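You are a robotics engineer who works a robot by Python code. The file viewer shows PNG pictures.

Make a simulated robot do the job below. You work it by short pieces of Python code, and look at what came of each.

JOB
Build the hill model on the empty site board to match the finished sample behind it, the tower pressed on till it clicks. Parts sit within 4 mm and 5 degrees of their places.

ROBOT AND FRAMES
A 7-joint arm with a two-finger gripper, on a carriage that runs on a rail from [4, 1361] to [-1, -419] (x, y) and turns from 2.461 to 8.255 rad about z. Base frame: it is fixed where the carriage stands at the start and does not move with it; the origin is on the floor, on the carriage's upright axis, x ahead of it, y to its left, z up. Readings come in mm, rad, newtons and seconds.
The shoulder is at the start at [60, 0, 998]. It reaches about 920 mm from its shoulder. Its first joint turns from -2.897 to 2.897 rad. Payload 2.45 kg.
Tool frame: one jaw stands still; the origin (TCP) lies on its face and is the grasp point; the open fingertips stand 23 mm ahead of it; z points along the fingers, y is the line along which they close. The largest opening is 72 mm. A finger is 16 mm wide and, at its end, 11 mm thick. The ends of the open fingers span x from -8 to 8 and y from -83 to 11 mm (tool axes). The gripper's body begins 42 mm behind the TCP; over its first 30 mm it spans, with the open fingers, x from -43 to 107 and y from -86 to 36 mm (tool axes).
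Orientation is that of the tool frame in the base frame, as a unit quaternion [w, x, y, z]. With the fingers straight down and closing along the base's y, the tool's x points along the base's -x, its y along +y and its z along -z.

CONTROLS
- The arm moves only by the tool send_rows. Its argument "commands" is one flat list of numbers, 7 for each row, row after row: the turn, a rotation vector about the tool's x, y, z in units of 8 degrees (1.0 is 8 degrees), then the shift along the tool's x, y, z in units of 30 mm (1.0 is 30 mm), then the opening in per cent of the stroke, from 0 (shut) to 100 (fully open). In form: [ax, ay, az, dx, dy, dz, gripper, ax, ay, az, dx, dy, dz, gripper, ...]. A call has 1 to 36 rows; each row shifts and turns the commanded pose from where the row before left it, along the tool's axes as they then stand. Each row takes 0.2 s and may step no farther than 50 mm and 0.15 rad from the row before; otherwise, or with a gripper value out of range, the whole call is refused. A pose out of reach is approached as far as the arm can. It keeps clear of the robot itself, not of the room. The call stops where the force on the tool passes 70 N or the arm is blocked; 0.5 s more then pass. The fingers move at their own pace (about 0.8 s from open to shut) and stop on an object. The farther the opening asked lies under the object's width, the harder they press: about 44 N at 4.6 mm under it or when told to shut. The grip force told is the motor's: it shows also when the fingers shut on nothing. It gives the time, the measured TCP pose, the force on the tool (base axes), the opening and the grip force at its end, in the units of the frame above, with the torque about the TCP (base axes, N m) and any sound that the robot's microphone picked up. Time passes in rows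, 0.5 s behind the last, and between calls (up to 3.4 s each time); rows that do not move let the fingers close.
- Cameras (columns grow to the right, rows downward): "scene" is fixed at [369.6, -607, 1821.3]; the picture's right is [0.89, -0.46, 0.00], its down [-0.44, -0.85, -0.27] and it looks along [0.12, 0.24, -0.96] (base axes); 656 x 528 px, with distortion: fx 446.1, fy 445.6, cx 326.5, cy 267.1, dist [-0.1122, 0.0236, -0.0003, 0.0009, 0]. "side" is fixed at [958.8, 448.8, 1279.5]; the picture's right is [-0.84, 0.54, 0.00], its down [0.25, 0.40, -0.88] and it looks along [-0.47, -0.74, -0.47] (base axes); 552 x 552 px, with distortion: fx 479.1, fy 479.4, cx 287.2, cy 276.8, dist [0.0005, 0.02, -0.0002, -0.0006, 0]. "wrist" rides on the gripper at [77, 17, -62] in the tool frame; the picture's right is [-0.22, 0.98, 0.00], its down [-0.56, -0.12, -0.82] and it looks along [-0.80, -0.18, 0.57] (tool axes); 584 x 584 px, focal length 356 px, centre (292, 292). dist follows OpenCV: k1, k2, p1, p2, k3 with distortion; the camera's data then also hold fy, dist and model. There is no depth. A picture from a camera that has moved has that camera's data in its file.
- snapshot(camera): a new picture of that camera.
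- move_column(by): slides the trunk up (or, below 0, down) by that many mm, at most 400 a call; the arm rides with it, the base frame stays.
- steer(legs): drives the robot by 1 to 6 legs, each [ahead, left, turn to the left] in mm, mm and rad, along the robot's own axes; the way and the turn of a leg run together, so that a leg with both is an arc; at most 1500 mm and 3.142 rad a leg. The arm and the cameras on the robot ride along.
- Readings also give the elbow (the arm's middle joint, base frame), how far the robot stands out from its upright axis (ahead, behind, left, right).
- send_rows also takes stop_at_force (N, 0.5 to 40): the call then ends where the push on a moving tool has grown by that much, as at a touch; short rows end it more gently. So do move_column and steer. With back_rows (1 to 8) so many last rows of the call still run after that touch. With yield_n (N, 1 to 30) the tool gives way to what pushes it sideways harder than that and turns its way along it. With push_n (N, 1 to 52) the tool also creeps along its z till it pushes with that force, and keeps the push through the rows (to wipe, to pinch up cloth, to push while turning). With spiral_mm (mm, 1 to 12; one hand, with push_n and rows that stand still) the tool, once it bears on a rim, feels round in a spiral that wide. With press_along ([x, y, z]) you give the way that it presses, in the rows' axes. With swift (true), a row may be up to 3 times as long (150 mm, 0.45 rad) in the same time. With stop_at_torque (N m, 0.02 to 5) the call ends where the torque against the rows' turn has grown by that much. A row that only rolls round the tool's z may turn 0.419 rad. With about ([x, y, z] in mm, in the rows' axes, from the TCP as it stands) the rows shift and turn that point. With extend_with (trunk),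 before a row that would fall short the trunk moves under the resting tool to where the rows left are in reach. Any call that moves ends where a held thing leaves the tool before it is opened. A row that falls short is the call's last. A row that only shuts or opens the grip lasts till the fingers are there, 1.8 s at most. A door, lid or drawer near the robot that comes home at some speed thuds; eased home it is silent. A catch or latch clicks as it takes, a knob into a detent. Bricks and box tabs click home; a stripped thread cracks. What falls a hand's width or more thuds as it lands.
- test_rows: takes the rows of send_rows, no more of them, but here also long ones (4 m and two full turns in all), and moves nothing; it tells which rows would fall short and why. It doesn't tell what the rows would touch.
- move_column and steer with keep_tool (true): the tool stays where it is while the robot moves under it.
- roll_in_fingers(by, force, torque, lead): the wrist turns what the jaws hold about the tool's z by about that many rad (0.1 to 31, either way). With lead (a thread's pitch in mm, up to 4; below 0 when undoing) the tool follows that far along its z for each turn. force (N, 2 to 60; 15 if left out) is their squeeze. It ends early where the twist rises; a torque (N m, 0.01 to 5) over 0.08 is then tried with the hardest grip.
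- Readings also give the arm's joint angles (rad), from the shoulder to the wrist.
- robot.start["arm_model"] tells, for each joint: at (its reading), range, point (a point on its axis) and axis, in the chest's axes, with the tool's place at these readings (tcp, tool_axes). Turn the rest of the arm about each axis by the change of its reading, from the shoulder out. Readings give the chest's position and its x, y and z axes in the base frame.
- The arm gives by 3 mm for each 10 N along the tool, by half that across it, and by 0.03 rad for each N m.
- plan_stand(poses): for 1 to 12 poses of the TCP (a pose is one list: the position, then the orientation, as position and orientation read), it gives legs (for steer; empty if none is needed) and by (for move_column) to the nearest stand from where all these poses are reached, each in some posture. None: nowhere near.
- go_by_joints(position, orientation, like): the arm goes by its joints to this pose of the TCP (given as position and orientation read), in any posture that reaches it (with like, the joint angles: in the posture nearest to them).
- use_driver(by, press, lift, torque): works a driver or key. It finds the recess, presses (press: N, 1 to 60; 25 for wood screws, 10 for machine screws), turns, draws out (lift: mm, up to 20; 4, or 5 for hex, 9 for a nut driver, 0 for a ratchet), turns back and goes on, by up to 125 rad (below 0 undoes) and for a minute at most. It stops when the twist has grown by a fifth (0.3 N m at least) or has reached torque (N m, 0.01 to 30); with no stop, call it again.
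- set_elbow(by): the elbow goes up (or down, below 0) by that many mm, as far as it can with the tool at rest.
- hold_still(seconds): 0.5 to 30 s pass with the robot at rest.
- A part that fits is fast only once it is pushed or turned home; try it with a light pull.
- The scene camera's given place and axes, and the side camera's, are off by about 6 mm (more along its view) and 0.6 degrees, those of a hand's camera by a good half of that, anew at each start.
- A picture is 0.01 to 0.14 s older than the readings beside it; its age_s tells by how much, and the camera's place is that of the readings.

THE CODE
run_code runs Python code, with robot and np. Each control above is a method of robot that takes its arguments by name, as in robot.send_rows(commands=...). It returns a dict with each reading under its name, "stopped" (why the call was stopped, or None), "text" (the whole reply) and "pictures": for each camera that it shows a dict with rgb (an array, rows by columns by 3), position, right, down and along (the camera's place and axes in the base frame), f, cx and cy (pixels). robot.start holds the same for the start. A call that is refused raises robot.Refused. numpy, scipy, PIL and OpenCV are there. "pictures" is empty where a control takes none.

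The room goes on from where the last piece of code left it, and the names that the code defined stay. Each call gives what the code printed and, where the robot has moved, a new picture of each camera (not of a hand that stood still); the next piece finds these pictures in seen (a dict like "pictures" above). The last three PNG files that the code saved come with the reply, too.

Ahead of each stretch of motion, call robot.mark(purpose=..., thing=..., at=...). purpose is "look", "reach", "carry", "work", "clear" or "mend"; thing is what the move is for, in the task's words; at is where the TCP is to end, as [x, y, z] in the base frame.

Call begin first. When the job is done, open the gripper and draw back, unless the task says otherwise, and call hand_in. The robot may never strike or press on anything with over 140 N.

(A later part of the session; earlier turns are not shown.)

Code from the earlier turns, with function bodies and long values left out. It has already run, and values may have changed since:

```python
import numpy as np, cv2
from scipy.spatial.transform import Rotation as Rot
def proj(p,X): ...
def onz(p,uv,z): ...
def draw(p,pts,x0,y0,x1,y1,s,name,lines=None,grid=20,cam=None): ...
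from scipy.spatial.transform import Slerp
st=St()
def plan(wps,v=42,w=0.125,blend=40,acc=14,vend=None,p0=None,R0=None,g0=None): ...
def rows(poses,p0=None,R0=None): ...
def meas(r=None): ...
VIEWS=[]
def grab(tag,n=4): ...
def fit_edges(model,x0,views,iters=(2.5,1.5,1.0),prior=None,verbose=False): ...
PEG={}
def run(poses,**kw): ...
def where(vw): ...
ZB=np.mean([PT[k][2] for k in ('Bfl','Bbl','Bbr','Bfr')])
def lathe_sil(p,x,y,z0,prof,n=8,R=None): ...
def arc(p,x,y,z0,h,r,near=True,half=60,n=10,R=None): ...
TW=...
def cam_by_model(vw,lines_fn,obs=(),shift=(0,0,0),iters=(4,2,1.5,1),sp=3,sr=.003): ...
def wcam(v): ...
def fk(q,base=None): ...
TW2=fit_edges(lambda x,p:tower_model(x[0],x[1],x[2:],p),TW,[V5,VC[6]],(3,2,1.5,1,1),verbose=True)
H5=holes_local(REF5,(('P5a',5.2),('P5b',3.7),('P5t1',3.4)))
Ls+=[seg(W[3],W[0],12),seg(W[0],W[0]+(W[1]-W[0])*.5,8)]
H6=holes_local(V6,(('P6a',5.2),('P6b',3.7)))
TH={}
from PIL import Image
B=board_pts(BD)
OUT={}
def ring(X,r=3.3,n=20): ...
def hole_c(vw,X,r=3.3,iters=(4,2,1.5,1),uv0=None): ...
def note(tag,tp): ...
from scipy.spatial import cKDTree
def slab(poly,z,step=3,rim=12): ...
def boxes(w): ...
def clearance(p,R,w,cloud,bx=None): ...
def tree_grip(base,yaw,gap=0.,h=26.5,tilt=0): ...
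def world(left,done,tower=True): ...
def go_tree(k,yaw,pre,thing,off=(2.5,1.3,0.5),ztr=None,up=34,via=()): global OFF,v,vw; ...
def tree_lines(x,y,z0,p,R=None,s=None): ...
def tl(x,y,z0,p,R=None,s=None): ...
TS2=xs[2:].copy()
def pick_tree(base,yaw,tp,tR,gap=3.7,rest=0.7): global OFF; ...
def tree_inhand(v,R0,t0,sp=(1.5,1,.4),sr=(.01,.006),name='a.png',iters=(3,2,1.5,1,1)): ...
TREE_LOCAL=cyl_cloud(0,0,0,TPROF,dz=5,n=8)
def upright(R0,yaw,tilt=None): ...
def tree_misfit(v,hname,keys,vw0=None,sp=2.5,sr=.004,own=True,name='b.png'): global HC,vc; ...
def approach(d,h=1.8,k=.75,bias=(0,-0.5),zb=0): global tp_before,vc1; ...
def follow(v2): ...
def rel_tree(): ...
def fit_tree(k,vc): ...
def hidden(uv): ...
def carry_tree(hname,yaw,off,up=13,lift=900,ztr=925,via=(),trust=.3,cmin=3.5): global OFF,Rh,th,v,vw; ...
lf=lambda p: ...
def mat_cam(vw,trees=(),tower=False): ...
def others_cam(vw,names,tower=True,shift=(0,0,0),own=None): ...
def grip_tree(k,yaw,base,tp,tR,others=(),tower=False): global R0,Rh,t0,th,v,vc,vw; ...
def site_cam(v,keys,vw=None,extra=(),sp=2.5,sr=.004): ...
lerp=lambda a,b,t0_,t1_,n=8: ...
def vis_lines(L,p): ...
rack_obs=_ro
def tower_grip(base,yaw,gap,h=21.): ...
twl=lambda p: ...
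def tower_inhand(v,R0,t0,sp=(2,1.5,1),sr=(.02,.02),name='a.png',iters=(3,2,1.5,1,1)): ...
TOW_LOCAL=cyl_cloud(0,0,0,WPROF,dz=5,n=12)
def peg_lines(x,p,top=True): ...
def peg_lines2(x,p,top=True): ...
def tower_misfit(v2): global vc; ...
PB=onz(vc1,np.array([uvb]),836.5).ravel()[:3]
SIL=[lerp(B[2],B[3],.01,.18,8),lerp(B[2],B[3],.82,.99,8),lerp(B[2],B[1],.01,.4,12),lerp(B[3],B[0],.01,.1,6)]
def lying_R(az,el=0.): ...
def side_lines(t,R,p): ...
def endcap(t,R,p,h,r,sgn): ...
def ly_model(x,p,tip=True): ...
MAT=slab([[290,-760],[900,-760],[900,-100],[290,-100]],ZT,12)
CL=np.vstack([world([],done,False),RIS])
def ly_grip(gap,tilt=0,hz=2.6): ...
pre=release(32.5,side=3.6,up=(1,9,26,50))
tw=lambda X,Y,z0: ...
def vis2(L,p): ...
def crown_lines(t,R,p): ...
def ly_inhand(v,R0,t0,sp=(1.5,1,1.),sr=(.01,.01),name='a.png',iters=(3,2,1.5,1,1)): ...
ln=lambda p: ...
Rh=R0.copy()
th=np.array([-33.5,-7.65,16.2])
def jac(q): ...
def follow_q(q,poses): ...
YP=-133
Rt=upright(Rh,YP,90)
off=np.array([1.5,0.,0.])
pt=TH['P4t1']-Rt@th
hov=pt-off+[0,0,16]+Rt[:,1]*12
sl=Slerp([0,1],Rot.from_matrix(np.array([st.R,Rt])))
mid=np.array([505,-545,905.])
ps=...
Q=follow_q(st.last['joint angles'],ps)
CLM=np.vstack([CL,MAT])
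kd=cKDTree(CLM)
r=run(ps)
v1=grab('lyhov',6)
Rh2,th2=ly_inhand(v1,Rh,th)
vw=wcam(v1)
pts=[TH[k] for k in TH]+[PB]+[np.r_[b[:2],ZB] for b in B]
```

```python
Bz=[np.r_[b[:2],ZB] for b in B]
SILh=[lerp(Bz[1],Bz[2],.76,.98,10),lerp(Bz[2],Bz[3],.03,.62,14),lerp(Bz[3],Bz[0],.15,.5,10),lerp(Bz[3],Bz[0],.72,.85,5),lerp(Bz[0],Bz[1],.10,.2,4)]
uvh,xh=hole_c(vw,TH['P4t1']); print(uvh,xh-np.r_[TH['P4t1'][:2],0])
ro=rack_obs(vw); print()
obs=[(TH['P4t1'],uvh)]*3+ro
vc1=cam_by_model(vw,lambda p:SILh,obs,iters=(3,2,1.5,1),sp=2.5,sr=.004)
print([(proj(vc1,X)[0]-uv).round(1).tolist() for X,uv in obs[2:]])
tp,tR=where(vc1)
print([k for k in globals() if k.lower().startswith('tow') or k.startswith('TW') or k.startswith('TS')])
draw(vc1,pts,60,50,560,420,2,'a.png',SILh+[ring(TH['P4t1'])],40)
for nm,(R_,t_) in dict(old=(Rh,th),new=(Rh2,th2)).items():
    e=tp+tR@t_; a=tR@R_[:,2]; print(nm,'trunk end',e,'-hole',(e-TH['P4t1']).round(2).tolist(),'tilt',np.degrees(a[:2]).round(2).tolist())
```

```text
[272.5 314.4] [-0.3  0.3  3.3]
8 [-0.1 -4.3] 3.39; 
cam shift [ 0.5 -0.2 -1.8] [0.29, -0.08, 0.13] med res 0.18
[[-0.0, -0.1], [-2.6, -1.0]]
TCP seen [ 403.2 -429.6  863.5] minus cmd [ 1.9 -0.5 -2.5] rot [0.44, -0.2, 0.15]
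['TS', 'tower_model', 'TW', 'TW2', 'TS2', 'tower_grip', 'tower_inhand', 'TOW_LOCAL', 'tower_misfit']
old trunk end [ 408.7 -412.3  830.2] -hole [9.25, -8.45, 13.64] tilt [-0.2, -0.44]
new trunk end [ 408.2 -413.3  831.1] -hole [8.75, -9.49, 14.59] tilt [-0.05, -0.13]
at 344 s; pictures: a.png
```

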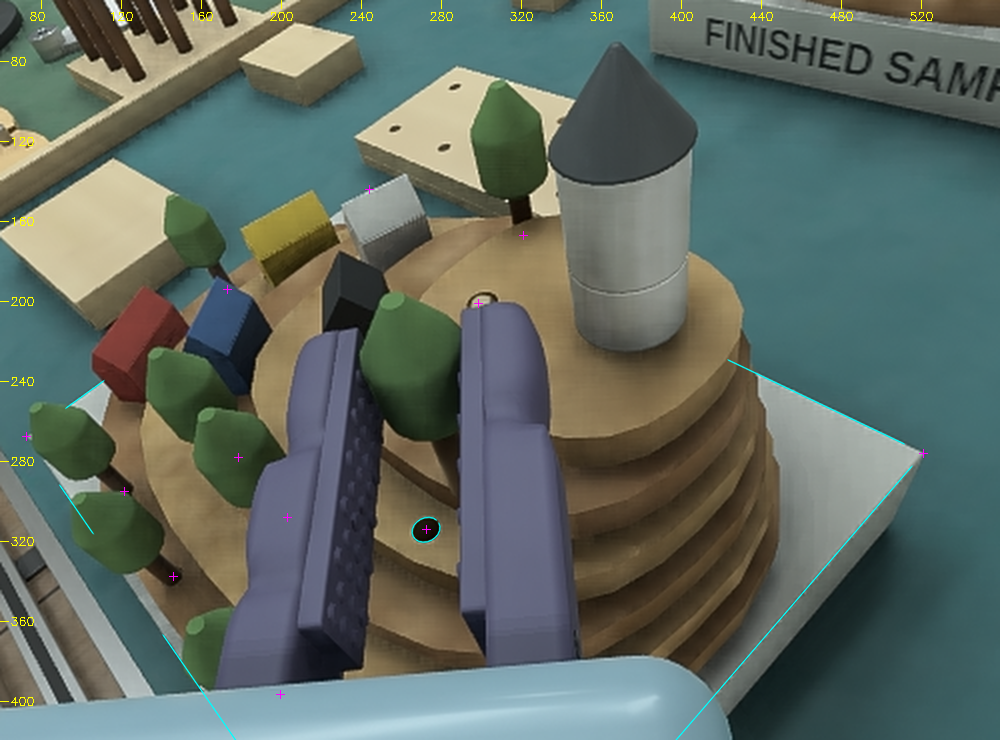

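```python
print(TS2, TW, TW2, TOW_LOCAL if not callable(TOW_LOCAL) else '')
print([ (i,v['tag']) for i,v in enumerate(VIEWS)][-8:])
for sp_ in [(1.5,1,1),(5,5,5),(.3,.3,.3)]:
    R_,t_=ly_inhand(v1,Rh,th,sp=sp_,name=None)
print('grip view')
for sp_ in [(1.5,1,1),(5,5,5)]:
    R_,t_=ly_inhand(VIEWS[-2],Rh,th,sp=sp_,name='b.png')
```

```text
[ 2.9  8.9 27.7 41.1 51.   1.9] [ 656.1 -462.2   12.    39.2   12.7   55.9] [ 655.7 -462.2   12.    39.6   12.9   56.3] [[ 12.    0.    0. ]
 [ 10.4   6.    0. ]
 [  6.   10.4   0. ]
 [  0.   12.    0. ]
 [ -6.   10.4   0. ]
 [-10.4   6.    0. ]
 [-12.    0.    0. ]
 [-10.4  -6.    0. ]
 [ -6.  -10.4   0. ]
 [ -0.  -12.    0. ]
 [  6.  -10.4   0. ]
 [ 10.4  -6.    0. ]
 [ 12.    0.    5. ]
 [ 10.4   6.    5. ]
 [  6.   10.4   5. ]
 [  0.   12.    5. ]
 [ -6.   10.4   5. ]
 [-10.4   6.    5. ]
 [-12.    0.    5. ]
 [-10.4  -6.    5. ]
 [ -6.  -10.4   5. ]
 [ -0.  -12.    5. ]
 [  6.  -10.4   5. ]
 [ 10.4  -6.    5. ]
 [ 12.    0.   10. ]
 [ 10.4   6.   10. ]
 [  6.   10.4  10. ]
 [  0.   12.   10. ]
 [ -6.   10.4  10. ]
 [-10.4   6.   10. ]
 [-12.    0.   10. ]
 [-10.4  -6.   10. ]
 [ -6.  -10.4  10. ]
 [ -0.  -12.   10. ]
 [  6.  -10.4  10. ]
 [ 10.4  -6.   10. ]
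 [ 12.    0.   15. ]
 [ 10.4   6.   15. ]
 [  6.   10.4  15. ]
 [  0.   12.   15. ]
 [ -6.   10.4  15. ]
 [-10.4   6.   15. ]
 [-12.    0.   15. ]
 [-10.4  -6.   15. ]
 [ -6.  -10.4  15. ]
 [ -0.  -12.   15. ]
 [  6.  -10.4  15. ]
 [ 10.4  -6.   15. ]
 [ 12.    0.   20. ]
 [ 10.4   6.   20. ]
 [  6.   10.4  20. ]
 [  0.   12.   20. ]
 [ -6.   10.4  20. ]
 [-10.4   6.   20. ]
 [-12.    0.   20. ]
 [-10.4  -6.   20. ]
 [ -6.  -10.4  20. ]
 [ -0.  -12.   20. ]
 [  6.  -10.4  20. ]
 [ 10.4  -6.   20. ]
 [ 12.    0.   25. ]
 [ 10.4   6.   25. ]
 [  6.   10.4  25. ]
 [  0.   12.   25. ]
 [ -6.   10.4  25. ]
 [-10.4   6.   25. ]
 [-12.    0.   25. ]
 [-10.4  -6.   25. ]
 [ -6.  -10.4  25. ]
 [ -0.  -12.   25. ]
 [  6.  -10.4  25. ]
 [ 10.4  -6.   25. ]
 [ 12.    0.   30. ]
 [ 10.4   6.   30. ]
 [  6.   10.4  30. ]
 [  0.   12.   30. ]
 [ -6.   10.4  30. ]
 [-10.4   6.   30. ]
 [-12.    0.   30. ]
 [-10.4  -6.   30. ]
 [ -6.  -10.4  30. ]
 [ -0.  -12.   30. ]
 [  6.  -10.4  30. ]
 [ 10.4  -6.   30. ]
 [ 12.    0.   35. ]
 [ 10.4   6.   35. ]
 [  6.   10.4  35. ]
 [  0.   12.   35. ]
 [ -6.   10.4  35. ]
 [-10.4   6.   35. ]
 [-12.    0.   35. ]
 [-10.4  -6.   35. ]
 [ -6.  -10.4  35. ]
 [ -0.  -12.   35. ]
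 [  6.  -10.4  35. ]
 [ 10.4  -6.   35. ]
 [ 12.6   0.   40. ]
 [ 10.9   6.3  40. ]
 [  6.3  10.9  40. ]
 [  0.   12.6  40. ]
 [ -6.3  10.9  40. ]
 [-10.9   6.3  40. ]
 [-12.6   0.   40. ]
 [-10.9  -6.3  40. ]
 [ -6.3 -10.9  40. ]
 [ -0.  -12.6  40. ]
 [  6.3 -10.9  40. ]
 [ 10.9  -6.3  40. ]
 [  8.9   0.   45. ]
 [  7.7   4.4  45. ]
 [  4.4   7.7  45. ]
 [  0.    8.9  45. ]
 [ -4.4   7.7  45. ]
 [ -7.7   4.4  45. ]
 [ -8.9   0.   45. ]
 [ -7.7  -4.4  45. ]
 [ -4.4  -7.7  45. ]
 [ -0.   -8.9  45. ]
 [  4.4  -7.7  45. ]
 [  7.7  -4.4  45. ]
 [  5.2   0.   50. ]
 [  4.5   2.6  50. ]
 [  2.6   4.5  50. ]
 [  0.    5.2  50. ]
 [ -2.6   4.5  50. ]
 [ -4.5   2.6  50. ]
 [ -5.2   0.   50. ]
 [ -4.5  -2.6  50. ]
 [ -2.6  -4.5  50. ]
 [ -0.   -5.2  50. ]
 [  2.6  -4.5  50. ]
 [  4.5  -2.6  50. ]
 [  1.5   0.   55. ]
 [  1.3   0.7  55. ]
 [  0.7   1.3  55. ]
 [  0.    1.5  55. ]
 [ -0.7   1.3  55. ]
 [ -1.3   0.7  55. ]
 [ -1.5   0.   55. ]
 [ -1.3  -0.7  55. ]
 [ -0.7  -1.3  55. ]
 [ -0.   -1.5  55. ]
 [  0.7  -1.3  55. ]
 [  1.3  -0.7  55. ]
 [  0.5   0.   56.3]
 [  0.4   0.2  56.3]
 [  0.3   0.4  56.3]
 [  0.    0.5  56.3]
 [ -0.2   0.4  56.3]
 [ -0.4   0.3  56.3]
 [ -0.5   0.   56.3]
 [ -0.4  -0.2  56.3]
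 [ -0.3  -0.4  56.3]
 [ -0.   -0.5  56.3]
 [  0.2  -0.4  56.3]
 [  0.4  -0.3  56.3]]
[(90, 'tower_over'), (91, 'tower_b'), (92, 'tower_c'), (93, 'tower_d'), (94, 'tower_e'), (95, 't7_hover'), (96, 't7_grip'), (97, 'lyhov')]
median res 0.1
shift [0.96, 0.27, -0.89] [-0.33, -0.1] trunk end in tool [-32.54, -7.32, 15.11] crown [1.76, -7.36, 15.3]
median res 0.1
shift [0.99, 0.28, -0.92] [-0.31, -0.1] trunk end in tool [-32.51, -7.31, 15.09] crown [1.79, -7.35, 15.27]
median res 0.12
shift [0.83, 0.23, -0.76] [-0.38, -0.11] trunk end in tool [-32.66, -7.36, 15.22] crown [1.63, -7.41, 15.43]
grip view
median res 0.16
shift [0.52, 0.13, -0.32] [-0.77, -0.31] trunk end in tool [-32.98, -7.34, 15.42] crown [1.32, -7.51, 15.87]
median res 0.16
shift [0.53, 0.13, -0.33] [-0.81, -0.32] trunk end in tool [-32.97, -7.33, 15.38] crown [1.33, -7.5, 15.86]
at 344 s; pictures: b.png
```

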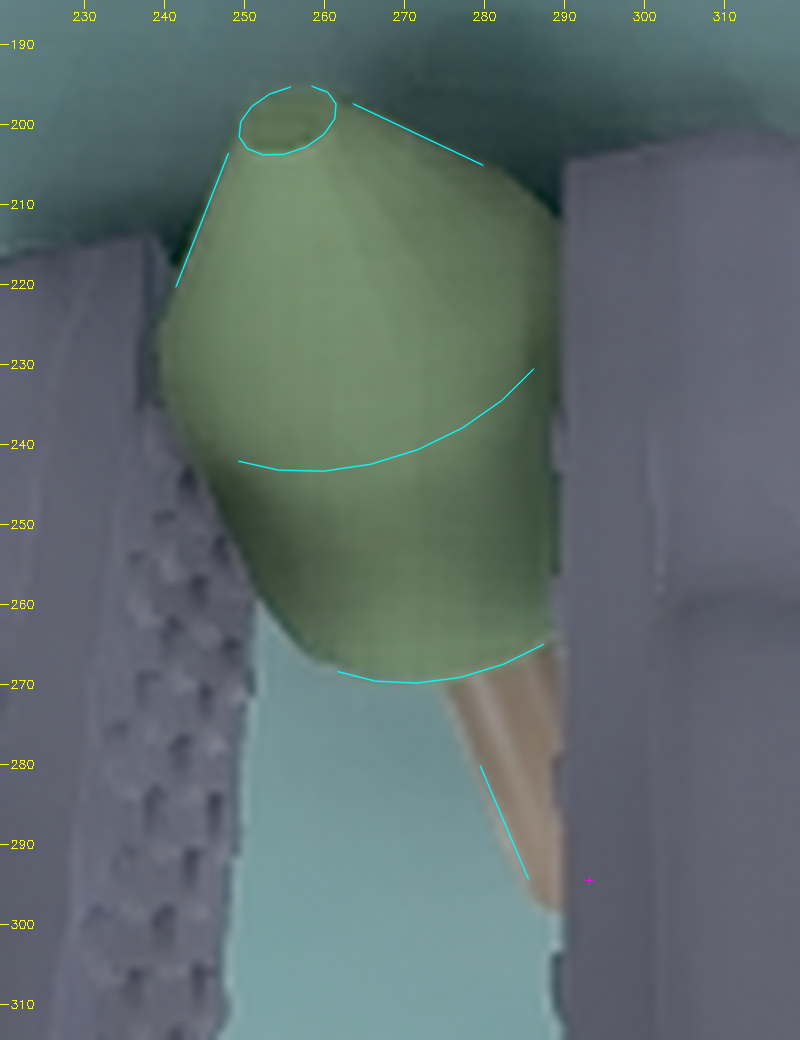

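```python
Rh,th=Rh2,np.array([-32.7,-7.33,15.3])
# calibrate the tower as a landmark in the hover view
def tow_l(x,p):
    return lathe_sil(p,x[0],x[1],x[2],[((2,x[3]),(33,x[3])),((39.6,x[4]),(56.3,.5))])+[arc(p,x[0],x[1],x[2],0,x[3],half=50),arc(p,x[0],x[1],x[2],39.6,x[4])]
xt=fit_edges(tow_l,np.array([461.1,-412.2,836.7,12,12.9]),[vc1],(4,2,1.5,1),prior=lambda x:.3*np.r_[x[2]-836.7,(x[3]-12)*5,(x[4]-12.9)*5],verbose=True); print(xt)
draw(vc1,[],320,60,430,240,5,'a.png',tow_l(xt,vc1),20)
e=tp+tR@th; d=TH['P4t1']+[0,0,2.7]-e; print('delta',d)
tp_before=v1['tp']; p_hov=st.p.copy()
tgt=st.p+d
ps=plan([(st.p+d*[1,1,.55],None,None),(tgt,None,None)],v=7,acc=5,blend=5)
for q in ps: print(q[0].round(1), 'clear', clearance(q[0]+(tp-st.p),q[1],16.1,CL).round(1))
print('at depth',clearance(tgt+(tp-st.p)-[0,0,12],st.R,16.1,CL),clearance(tgt+(tp-st.p)-[0,0,12]+st.R[:,1]*2.8,st.R,24,CL))
```

```text
median res 0.12
[ 461.7 -412.1  838.    12.    12.9]
delta [ -8.9   9.3 -11.7]
[ 399.2 -426.9  864.6] clear 16.5
[ 395.2 -422.7  861.6] clear 14.0
[ 392.4 -419.7  857.6] clear 11.2
[ 392.4 -419.7  854.3] clear 8.7
at depth 3.7783528403999833 3.7783528403999527
at 344 s; pictures: a.png
```

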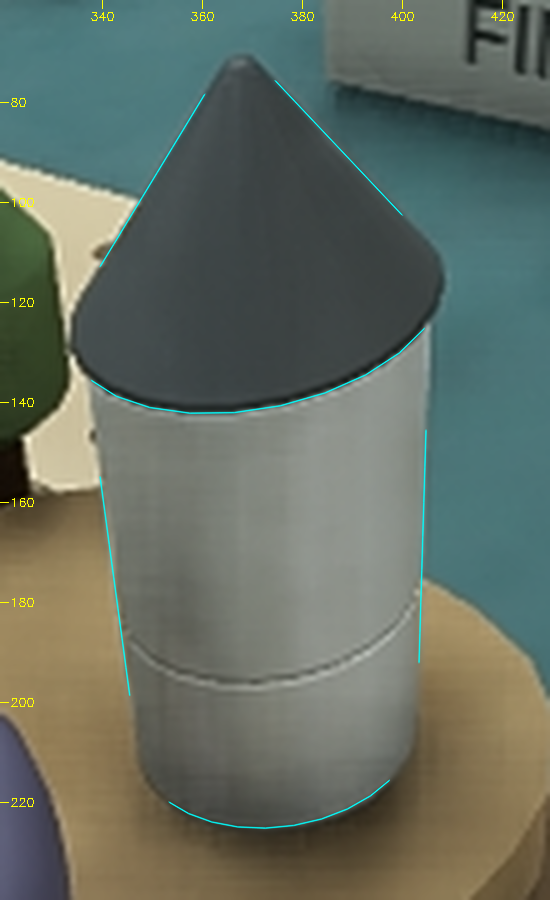

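```python
import types
o=[]
for k,v in list(globals().items()):
    if k.startswith('_') or isinstance(v,(types.ModuleType,types.FunctionType)): continue
    if isinstance(v,dict) and 'rgb' not in v: o.append(f'{k}:dict{list(v)[:7]}')
    elif isinstance(v,np.ndarray) and v.ndim==2 and v.shape[0]>10 and v.shape[1]<=3: o.append(f'{k}:{v.shape}')
    elif isinstance(v,list) and len(v)>3 and k[0].isupper(): o.append(f'{k}:list{len(v)}')
print('; '.join(o))
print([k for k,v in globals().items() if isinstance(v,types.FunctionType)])
uvb,xb=hole_c(vc1,np.r_[445.9,-378.6,836.5],3.0); print(xb)
draw(vc1,[PB],280,180,320,215,16,'a.png',[ring(np.r_[xb[:2],836.5],xb[2])],10)
```

```text
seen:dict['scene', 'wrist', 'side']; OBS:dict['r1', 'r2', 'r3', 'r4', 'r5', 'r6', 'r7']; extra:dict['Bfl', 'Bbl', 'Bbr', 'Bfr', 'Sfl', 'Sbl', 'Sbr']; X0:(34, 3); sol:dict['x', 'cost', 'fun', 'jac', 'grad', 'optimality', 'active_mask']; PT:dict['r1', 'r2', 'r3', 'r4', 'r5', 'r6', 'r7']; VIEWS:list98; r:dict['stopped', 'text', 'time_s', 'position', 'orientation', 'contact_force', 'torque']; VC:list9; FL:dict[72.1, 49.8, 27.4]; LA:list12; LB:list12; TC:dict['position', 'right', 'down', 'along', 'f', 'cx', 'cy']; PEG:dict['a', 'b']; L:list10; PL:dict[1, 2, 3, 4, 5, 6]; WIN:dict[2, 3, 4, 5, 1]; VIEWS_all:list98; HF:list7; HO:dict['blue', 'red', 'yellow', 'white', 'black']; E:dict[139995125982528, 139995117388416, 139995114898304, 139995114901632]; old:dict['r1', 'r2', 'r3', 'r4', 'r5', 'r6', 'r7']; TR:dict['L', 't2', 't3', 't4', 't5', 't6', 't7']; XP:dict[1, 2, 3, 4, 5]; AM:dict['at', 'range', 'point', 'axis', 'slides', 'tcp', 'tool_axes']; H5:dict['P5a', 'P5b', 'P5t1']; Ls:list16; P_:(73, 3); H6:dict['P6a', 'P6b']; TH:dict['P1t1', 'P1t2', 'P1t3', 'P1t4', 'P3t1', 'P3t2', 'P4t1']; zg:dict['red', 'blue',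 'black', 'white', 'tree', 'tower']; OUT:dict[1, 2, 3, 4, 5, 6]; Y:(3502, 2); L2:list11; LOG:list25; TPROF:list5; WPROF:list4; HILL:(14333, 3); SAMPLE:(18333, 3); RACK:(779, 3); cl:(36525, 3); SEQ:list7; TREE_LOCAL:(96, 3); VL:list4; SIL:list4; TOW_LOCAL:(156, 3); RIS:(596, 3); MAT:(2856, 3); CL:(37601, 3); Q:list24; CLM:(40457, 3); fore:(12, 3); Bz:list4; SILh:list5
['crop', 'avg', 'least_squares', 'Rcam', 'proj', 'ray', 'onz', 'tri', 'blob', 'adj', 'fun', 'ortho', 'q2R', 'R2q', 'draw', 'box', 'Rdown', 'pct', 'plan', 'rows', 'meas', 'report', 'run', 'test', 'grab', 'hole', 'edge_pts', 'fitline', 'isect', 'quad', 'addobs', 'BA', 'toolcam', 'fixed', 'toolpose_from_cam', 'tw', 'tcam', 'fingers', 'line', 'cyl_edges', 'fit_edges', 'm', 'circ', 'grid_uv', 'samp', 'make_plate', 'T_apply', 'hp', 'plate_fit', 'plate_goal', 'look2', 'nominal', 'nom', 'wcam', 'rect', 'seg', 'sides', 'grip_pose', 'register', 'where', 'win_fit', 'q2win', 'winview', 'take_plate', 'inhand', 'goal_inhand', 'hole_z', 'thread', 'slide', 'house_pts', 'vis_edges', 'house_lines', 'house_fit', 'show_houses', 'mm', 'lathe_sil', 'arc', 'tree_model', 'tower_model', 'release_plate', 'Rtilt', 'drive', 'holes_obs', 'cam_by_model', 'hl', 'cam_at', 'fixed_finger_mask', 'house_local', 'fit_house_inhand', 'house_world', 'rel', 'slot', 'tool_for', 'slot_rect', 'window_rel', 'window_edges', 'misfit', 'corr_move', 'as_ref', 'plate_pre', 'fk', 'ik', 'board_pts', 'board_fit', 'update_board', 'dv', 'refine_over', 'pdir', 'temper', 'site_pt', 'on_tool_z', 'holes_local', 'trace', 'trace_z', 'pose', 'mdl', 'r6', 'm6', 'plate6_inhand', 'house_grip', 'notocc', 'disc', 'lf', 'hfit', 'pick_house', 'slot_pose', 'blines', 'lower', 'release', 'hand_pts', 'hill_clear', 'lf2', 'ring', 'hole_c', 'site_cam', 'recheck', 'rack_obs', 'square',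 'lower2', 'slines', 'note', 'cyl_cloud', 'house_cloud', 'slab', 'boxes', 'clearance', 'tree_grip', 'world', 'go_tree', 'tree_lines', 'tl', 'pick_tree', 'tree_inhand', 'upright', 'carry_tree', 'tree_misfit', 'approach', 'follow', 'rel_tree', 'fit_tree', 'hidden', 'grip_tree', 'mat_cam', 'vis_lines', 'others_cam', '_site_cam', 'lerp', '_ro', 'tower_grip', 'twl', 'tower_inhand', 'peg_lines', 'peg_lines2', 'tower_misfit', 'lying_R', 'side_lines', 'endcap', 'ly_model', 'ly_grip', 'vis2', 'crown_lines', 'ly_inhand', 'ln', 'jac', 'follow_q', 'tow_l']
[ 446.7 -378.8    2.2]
at 344 s; pictures: a.png
```

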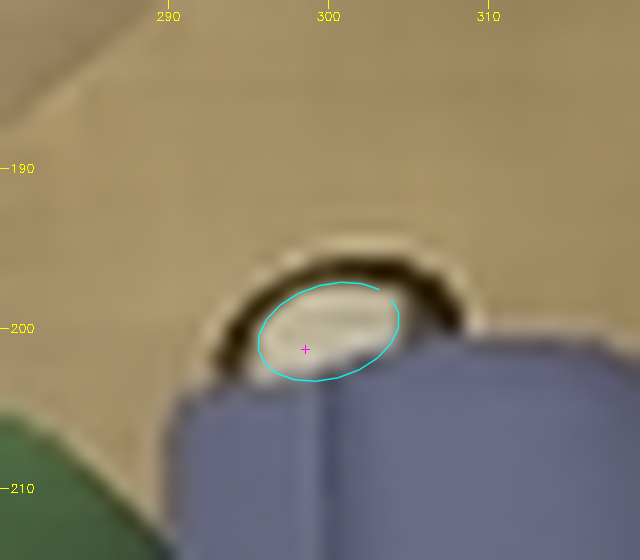

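```python
print({k:np.shape(v) for k,v in OUT.items()}, OUT[6][:3]); print(H5,H6,PEG)
Ls=[np.c_[OUT[k][:,:2],np.full(len(OUT[k]),ZB+10*k)] for k in (3,4,5,6)]
for k in ['P5t1','P1t1','P1t2','P1t3','P3t1','P3t2']:
    X=TH[k]; Ls+=crown_lines(X-[0,0,9.5],np.eye(3),vc1)
draw(vc1,[],60,50,480,400,3,'a.png',Ls,40)
```

```text
{1: (74, 1, 2), 2: (63, 1, 2), 3: (56, 1, 2), 4: (47, 1, 2), 5: (57, 1, 2), 6: (37, 1, 2)} [[[ 482.9 -395.8]]

 [[ 481.6 -386.7]]

 [[ 480.8 -383.7]]]
{'P5a': array([ 776.4, -576.5,    5.3]), 'P5b': array([ 756.5, -546. ,    3.8]), 'P5t1': array([ 786.3, -521.2,    3.3])} {'P6a': array([ 755.6, -111.1,    5.3]), 'P6b': array([738.2, -79.3,   3.7])} {'a': array([ 459.8, -409.9,    5. ]), 'b': array([ 444.9, -377. ,    3.4])}
Traceback (most recent call last):
  File "code190", line 2, in <module>
    Ls=[np.c_[OUT[k][:,:2],np.full(len(OUT[k]),ZB+10*k)] for k in (3,4,5,6)]
        ~~~~~^^^^^^^^^^^^^^^^^^^^^^^^^^^^^^^^^^^^^^^^^^^
ValueError: all the input arrays must have same number of dimensions, but the array at index 0 has 3 dimension(s) and the array at index 1 has 2 dimension(s)
at 344 s; pictures: none, as the robot has not moved
```

```python
O2={k:OUT[k].reshape(-1,2).astype(float) for k in OUT}
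Ls=[np.c_[O2[k],np.full(len(O2[k]),ZB+10*k)] for k in (3,4,5,6)]
for k in ['P5t1','P1t1','P1t2','P1t3','P3t1','P3t2']:
    X=TH[k]; Ls+=crown_lines(X-[0,0,9.5],np.eye(3),vc1)
draw(vc1,[],60,50,480,400,3,'a.png',Ls,40)
```

```text
at 344 s; pictures: a.png
```

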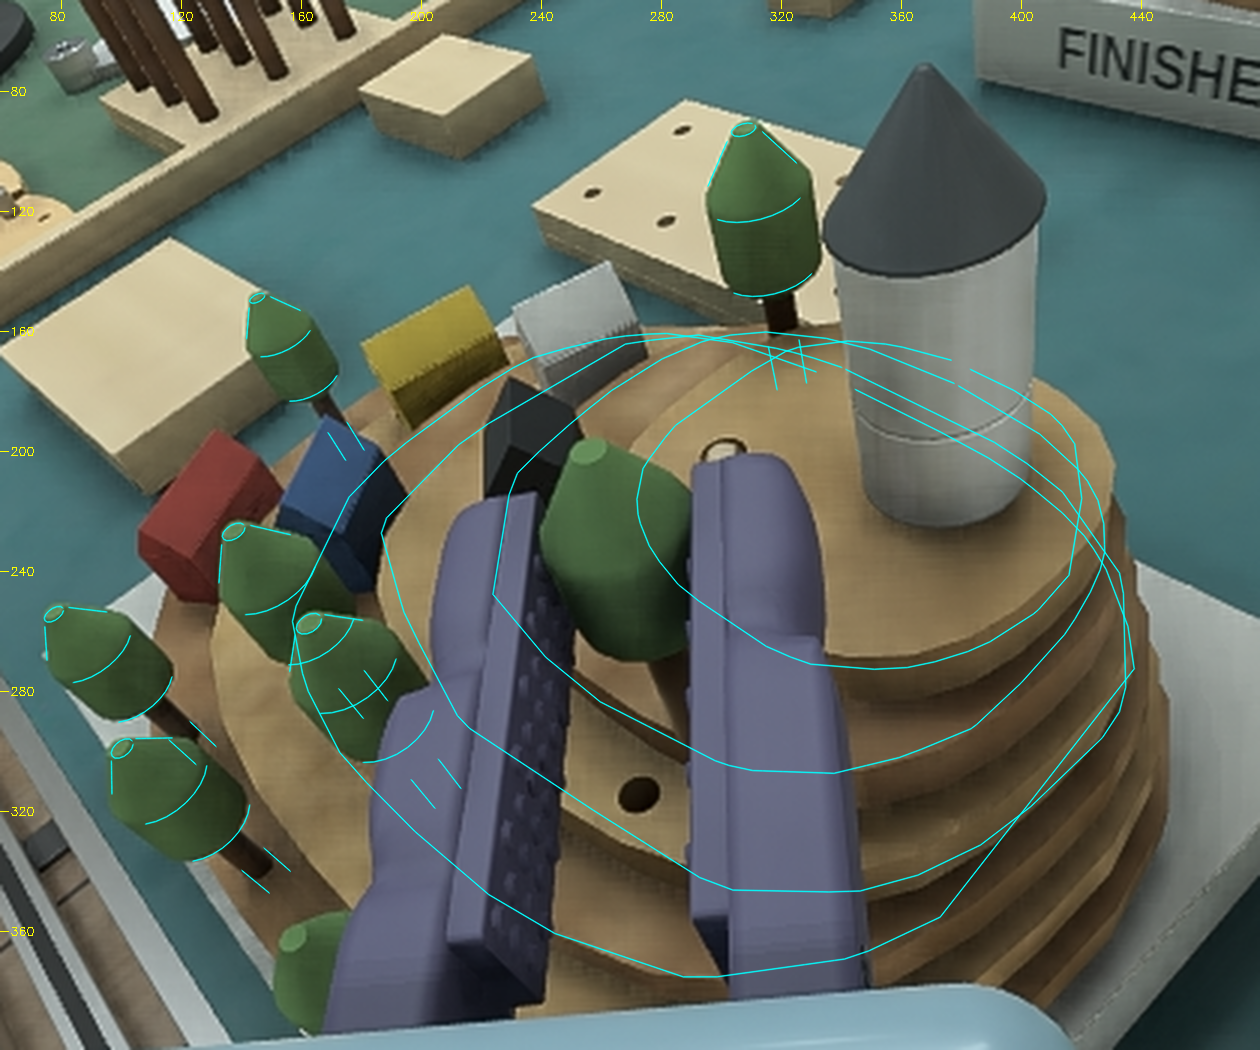

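```python
def tree_marks(k,p,X=None):
    X=TH[k]-[0,0,9.2] if X is None else X
    L=crown_lines(X,np.eye(3),p); return L[2:5] if k in('P3t1','P3t2') else L[2:5]+[L[6]]
KS=['P5t1','P1t1','P1t2','P1t3','P3t1','P3t2']
for name,fn in dict(all=lambda p:SILh+tow_l([461.1,-412.2,836.7,12,12.9],p)+sum([tree_marks(k,p) for k in KS],[]),
                    notower=lambda p:SILh+sum([tree_marks(k,p) for k in KS],[]),
                    board=lambda p:SILh,
                    tower=lambda p:SILh+tow_l([461.1,-412.2,836.7,12,12.9],p)).items():
    c_=cam_by_model(vw,fn,[(TH['P4t1'],uvh)]*12,iters=(4,3,2,1.5,1),sp=2.5,sr=.006)
    tp_,tR_=where(c_); e=tp_+tR_@th
    hx=onz(c_,uvh[None],TH['P4t1'][2]).ravel()
    print(name,'trunk-hole (tool y,z; up)',((e-hx)@st.R)[[1,2,0]].round(2).tolist(),'hole res',(proj(c_,TH['P4t1'])[0]-uvh).round(2).tolist(),'pegB',proj(c_,PB)[0].round(1))
print(meas()[0]-st.p)
```

```text
cam shift [-0.3 -0.1 -2.9] [0.47, -0.27, 0.03] med res 0.54
TCP seen [ 402.8 -429.3  862.7] minus cmd [ 1.5 -0.3 -3.3] rot [0.62, -0.38, 0.04]
all trunk-hole (tool y,z; up) [12.61, -0.32, 13.7] hole res [0.41, -0.74] pegB [299.  200.5]
cam shift [ 0.4  0.2 -1.7] [0.15, -0.13, 0.18] med res 0.33
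TCP seen [ 403.1 -429.3  863.5] minus cmd [ 1.8 -0.3 -2.6] rot [0.3, -0.25, 0.2]
notower trunk-hole (tool y,z; up) [12.77, -0.61, 14.35] hole res [0.26, -0.19] pegB [299.1 201.2]
cam shift [ 0.6 -0.  -1.5] [0.21, -0.02, 0.09] med res 0.3
TCP seen [ 403.2 -429.5  863.7] minus cmd [ 2.  -0.5 -2.4] rot [0.36, -0.13, 0.1]
board trunk-hole (tool y,z; up) [12.87, -0.76, 14.54] hole res [-0.02, -0.01] pegB [298.5 201.4]
cam shift [-0.8  0.  -4.1] [0.61, -0.42, -0.24] med res 0.31
TCP seen [ 402.8 -429.1  861.8] minus cmd [ 1.5 -0.  -4.3] rot [0.76, -0.53, -0.22]
tower trunk-hole (tool y,z; up) [12.33, 0.19, 12.77] hole res [0.01, -1.07] pegB [298.4 199.7]
[-1.2 -3.  -2.6]
at 344 s; pictures: none, as the robot has not moved
```

```python
fn_all=lambda p:SILh+tow_l([461.1,-412.2,836.7,12,12.9],p)+sum([tree_marks(k,p) for k in KS],[])
vc1=cam_by_model(vw,fn_all,[(TH['P4t1'],uvh)]*12,iters=(4,3,2,1.5,1),sp=2.5,sr=.006); tp,tR=where(vc1)
# landmarks as this view sees them
xt=fit_edges(tow_l,np.array([461.1,-412.2,836.7,12,12.9]),[vc1],(4,2,1.5,1),prior=lambda x:.3*np.r_[x[2]-836.7,(x[3]-12)*5,(x[4]-12.9)*5]); print(xt)
TM={}
for k in KS:
    X0_=TH[k]-[0,0,9.2]
    TM[k]=fit_edges(lambda x,p:tree_marks(k,p,x),X0_,[vc1],(3,2,1.5,1),prior=lambda x:(x-X0_)*np.array([.5,.5,2])); print(k,(TM[k]-X0_).round(2))
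HX=onz(vc1,uvh[None],TH['P4t1'][2]).ravel(); print(HX)
d=-st.R[:,1]*12.65+st.R[:,2]*0.4; d[2]=-11.4
tgt=st.p+d; p_hov=st.p.copy(); tp_before=v1['tp']
robot.mark(purpose='mend',thing='fallen tree into its hole',at=[float(x) for x in tgt-[0,0,11.5]])
r=run(plan([(st.p+d*[1,1,.55],None,None),(tgt,None,None)],v=7,acc=5,blend=5))
v2=grab('ly2',6)
draw(follow(v2),[HX],220,185,330,325,7,'a.png',[ring(HX)],10)
```

```text
cam shift [-0.3 -0.1 -2.9] [0.47, -0.27, 0.03] med res 0.54
TCP seen [ 402.8 -429.3  862.7] minus cmd [ 1.5 -0.3 -3.3] rot [0.62, -0.38, 0.04]
[ 461.6 -411.7  837.3   12.    13. ]
P5t1 [ 0.1 -0.2 -0.2]
P1t1 [ 0.1  0.6 -0. ]
P1t2 [ 0.4  0.1 -0.1]
P1t3 [-0.3  0.1 -0.1]
P3t1 [ 0.1 -0.4 -0. ]
P3t2 [ 0.  -0.6 -0. ]
[ 399.1 -403.9  816.5]
t 344.9 pos [ 393.  -421.7  852.1] err [ 0.7 -1.6 -2.6] rot err [0.31, -0.23, 0.04] w 16.1 gf 44.2 F [-0.8, 0.8, -0.9] T [-0.03, 0.03, -0.03] stopped None
   > joints allow a turn about the tool's z of: [4.363, -4.712]
at 345 s; pictures: scene, wrist, side, a.png
```

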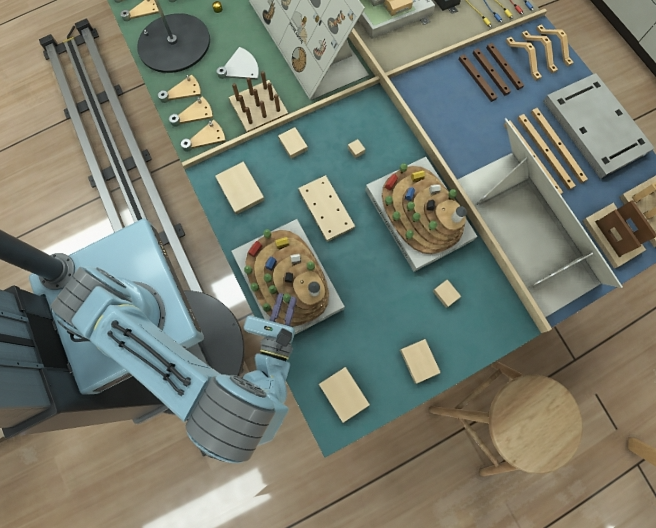

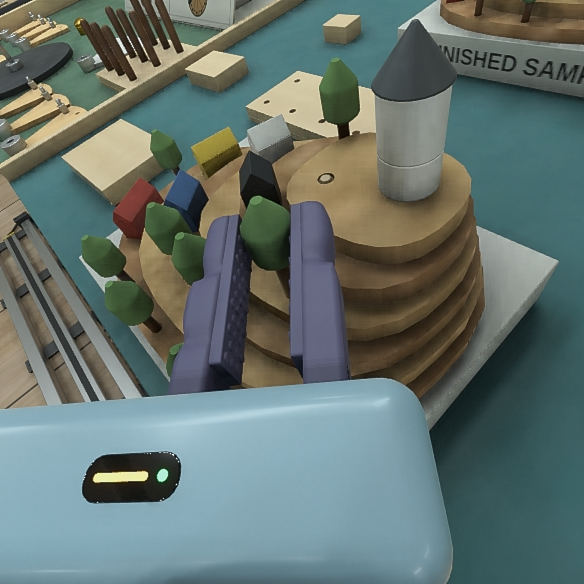

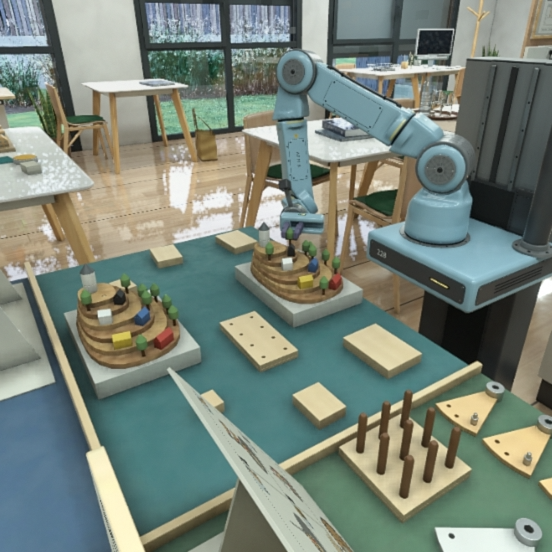

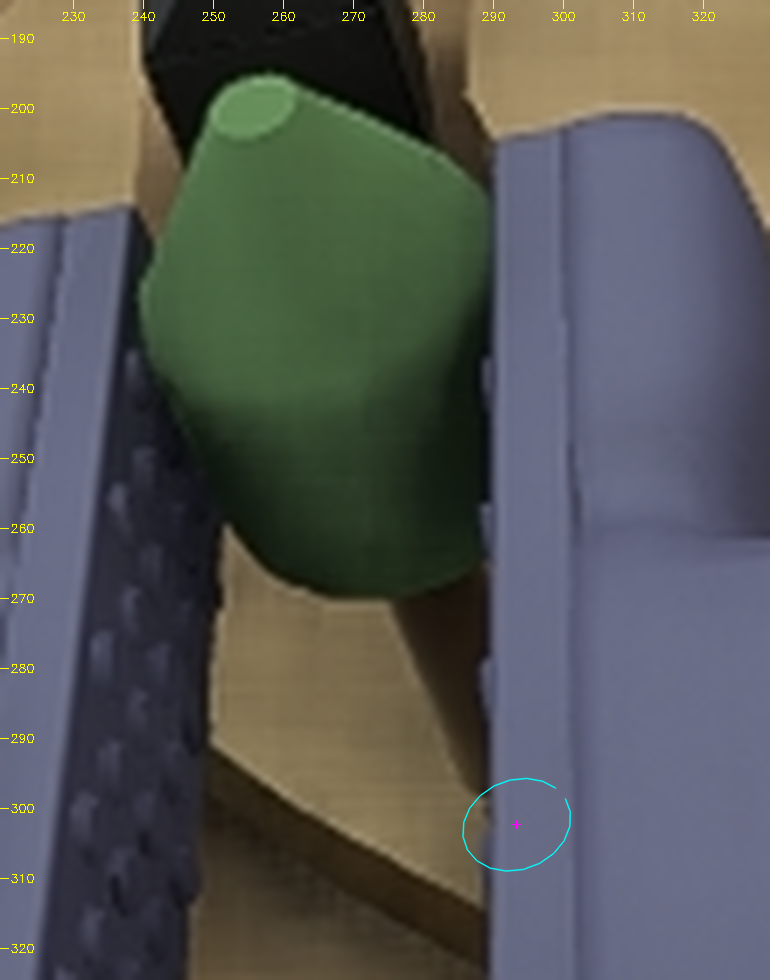

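```python
SIL2=[lerp(Bz[1],Bz[2],.76,.98,10),lerp(Bz[2],Bz[3],.03,.62,14),lerp(Bz[3],Bz[0],.38,.5,6),lerp(Bz[3],Bz[0],.75,.95,6),lerp(Bz[0],Bz[1],.13,.22,4)]
def lm(p): return SIL2+tow_l(xt,p)+sum([tree_marks(k,p,TM[k]) for k in KS],[])
def ly_misfit(v2,name='a.png',srs=(.0007,.004)):
    for sr_ in srs:
        w2=dict(v2)
        for k_ in ('right','down','along'): w2[k_]=vc1[k_]
        w2['position']=vc1['position']+st.p-p_hov
        c_=cam_by_model(w2,lm,[],iters=(5,4,3,2,1.5,1),sp=2,sr=sr_)
        tp_,tR_=where(c_); e=tp_+tR_@th
        o_=((e-HX)@st.R)[[1,2,0]]
        print('trunk-hole (tool y,z; up)',o_.round(2).tolist())
    draw(c_,[HX],60,10,570,400,2,name,lm(c_)+[ring(HX)],40)
    return c_,e
vc2,e2=ly_misfit(v2)
draw(vc2,[HX,e2],265,270,315,320,16,'b.png',[ring(HX),ring(e2,2.9)],10)
# same model fitted on the hover view, as a reference
c0=cam_by_model(vc1,lm,[],iters=(3,2,1.5,1),sp=2,sr=.004); print(proj(c0,HX)-uvh)
```

```text
cam shift [-0.4  1.2  0.2] [-0.0, -0.02, 0.01] med res 0.19
TCP seen [ 393.4 -419.2  851.6] minus cmd [ 1.1  0.9 -3.1] rot [0.62, -0.4, 0.05]
trunk-hole (tool y,z; up) [-1.14, 0.72, 2.51]
cam shift [-0.4  1.2  0.2] [-0.0, -0.03, 0.01] med res 0.2
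TCP seen [ 393.4 -419.2  851.5] minus cmd [ 1.1  0.9 -3.1] rot [0.62, -0.41, 0.05]
trunk-hole (tool y,z; up) [-1.14, 0.71, 2.51]
cam shift [-0.1 -0.   0.2] [-0.05, -0.01, -0.02] med res 0.21
[[-0.  -0.1]]
at 345 s; pictures: a.png, b.png
```

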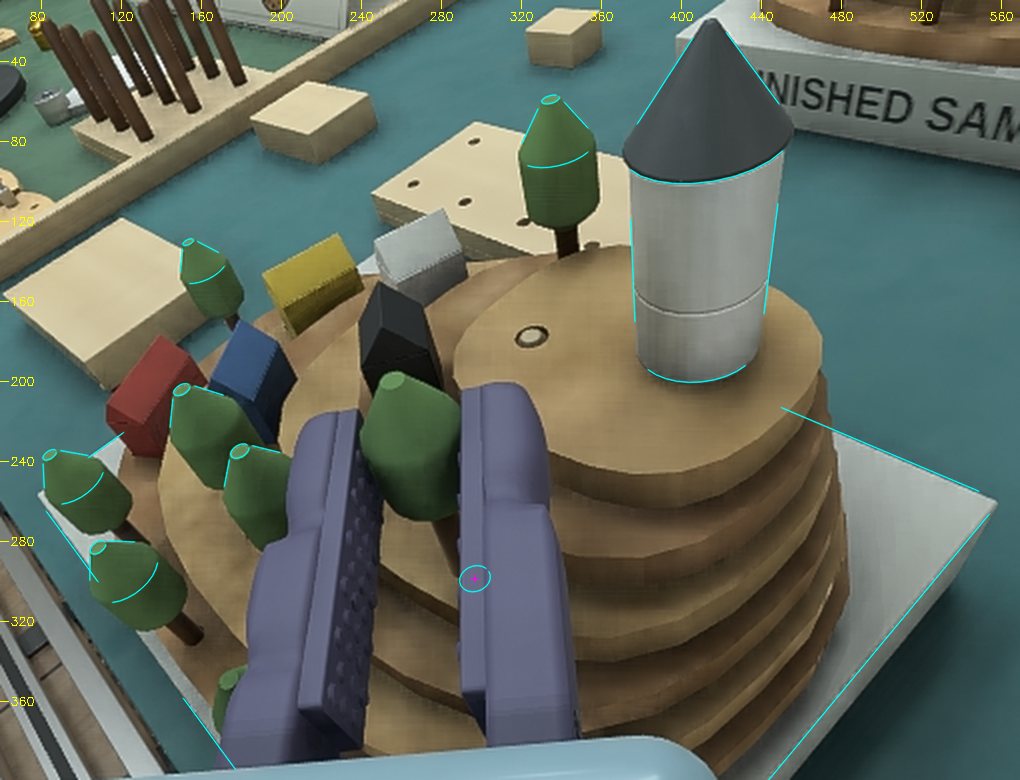

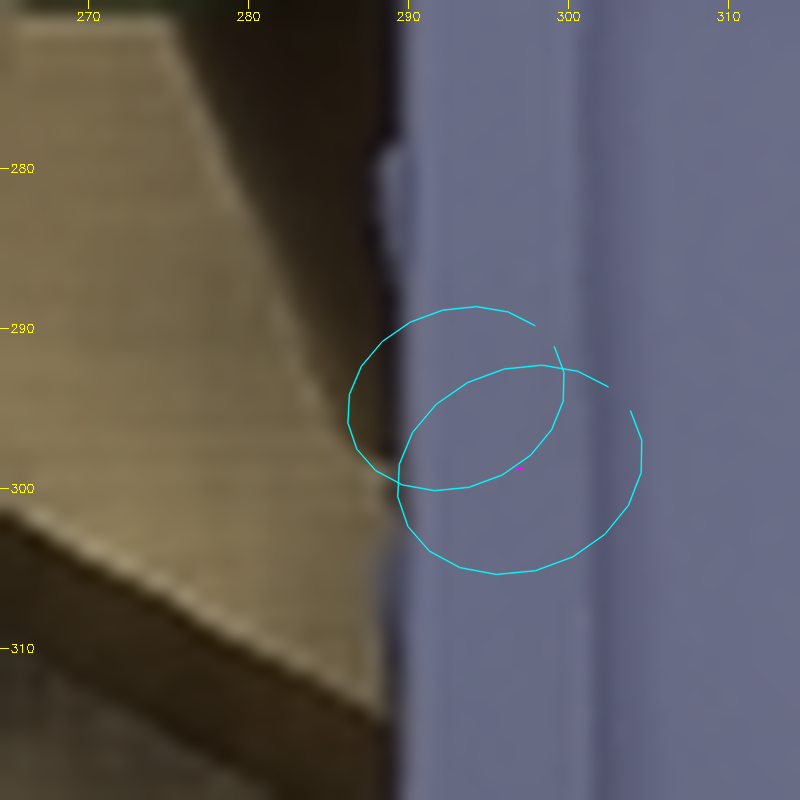

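```python
p0=st.p.copy(); c=st.R[:,1]*0.85-st.R[:,2]*0.5; c[2]=0
ps=[(p0+c+[0,0,-z],st.R,st.g) for z in (0.5,1.2,3,5.5,8.5,11.3)]
r=run(ps,stop_at_force=3.5); print(r['text'][:400]); print('went',st.p-p0)
v3=grab('ly3',6); vc3,e3=ly_misfit(v3,srs=(.003,))
R_,t_=ly_inhand(v3,Rh,th,name='b.png')
```

```text
t 346.6 pos [ 391.6 -422.1  843.6] err [-1.  -1.   0.2] rot err [0.34, -0.3, 0.0] w 16.1 gf 44.0 F [0.4, -0.3, 0.2] T [0.03, -0.03, 0.04] stopped None
   > joints allow a turn about the tool's z of: [4.538, -4.712]
time_s: 346.6
position: [391.6, -422.1, 843.6]
orientation: [-0.283, 0.646, 0.281, 0.651]
contact_force: [0.4, -0.3, 0.2]
torque: [0.03, -0.03, 0.04]
width: 16.1
grasp_force: 44.0
joint angles: [1.047, 1.052, 0.126, 2.265, 0.827, 1.721, -0.67]
elbow: [249.4, -589.5, 1166.6]
joints allow a turn about the tool's z of: [4.538, -4.712]
trunk travel left (down, up): [-480.0, 110.0]
robot x, y, heading:
went [  0.3  -0.9 -11.3]
cam shift [0.5 1.3 1.4] [-0.05, 0.11, 0.07] med res 0.25
TCP seen [ 394.4 -420.1  841.3] minus cmd [ 1.8  1.  -2.1] rot [0.57, -0.27, 0.11]
trunk-hole (tool y,z; up) [0.12, 0.63, -7.78]
median res 0.13
shift [0.39, 0.05, -0.34] [0.08, 0.52] trunk end in tool [-32.31, -7.59, 15.01] crown [1.99, -7.33, 15.15]
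at 347 s; pictures: scene, wrist, side, a.png, b.png
```

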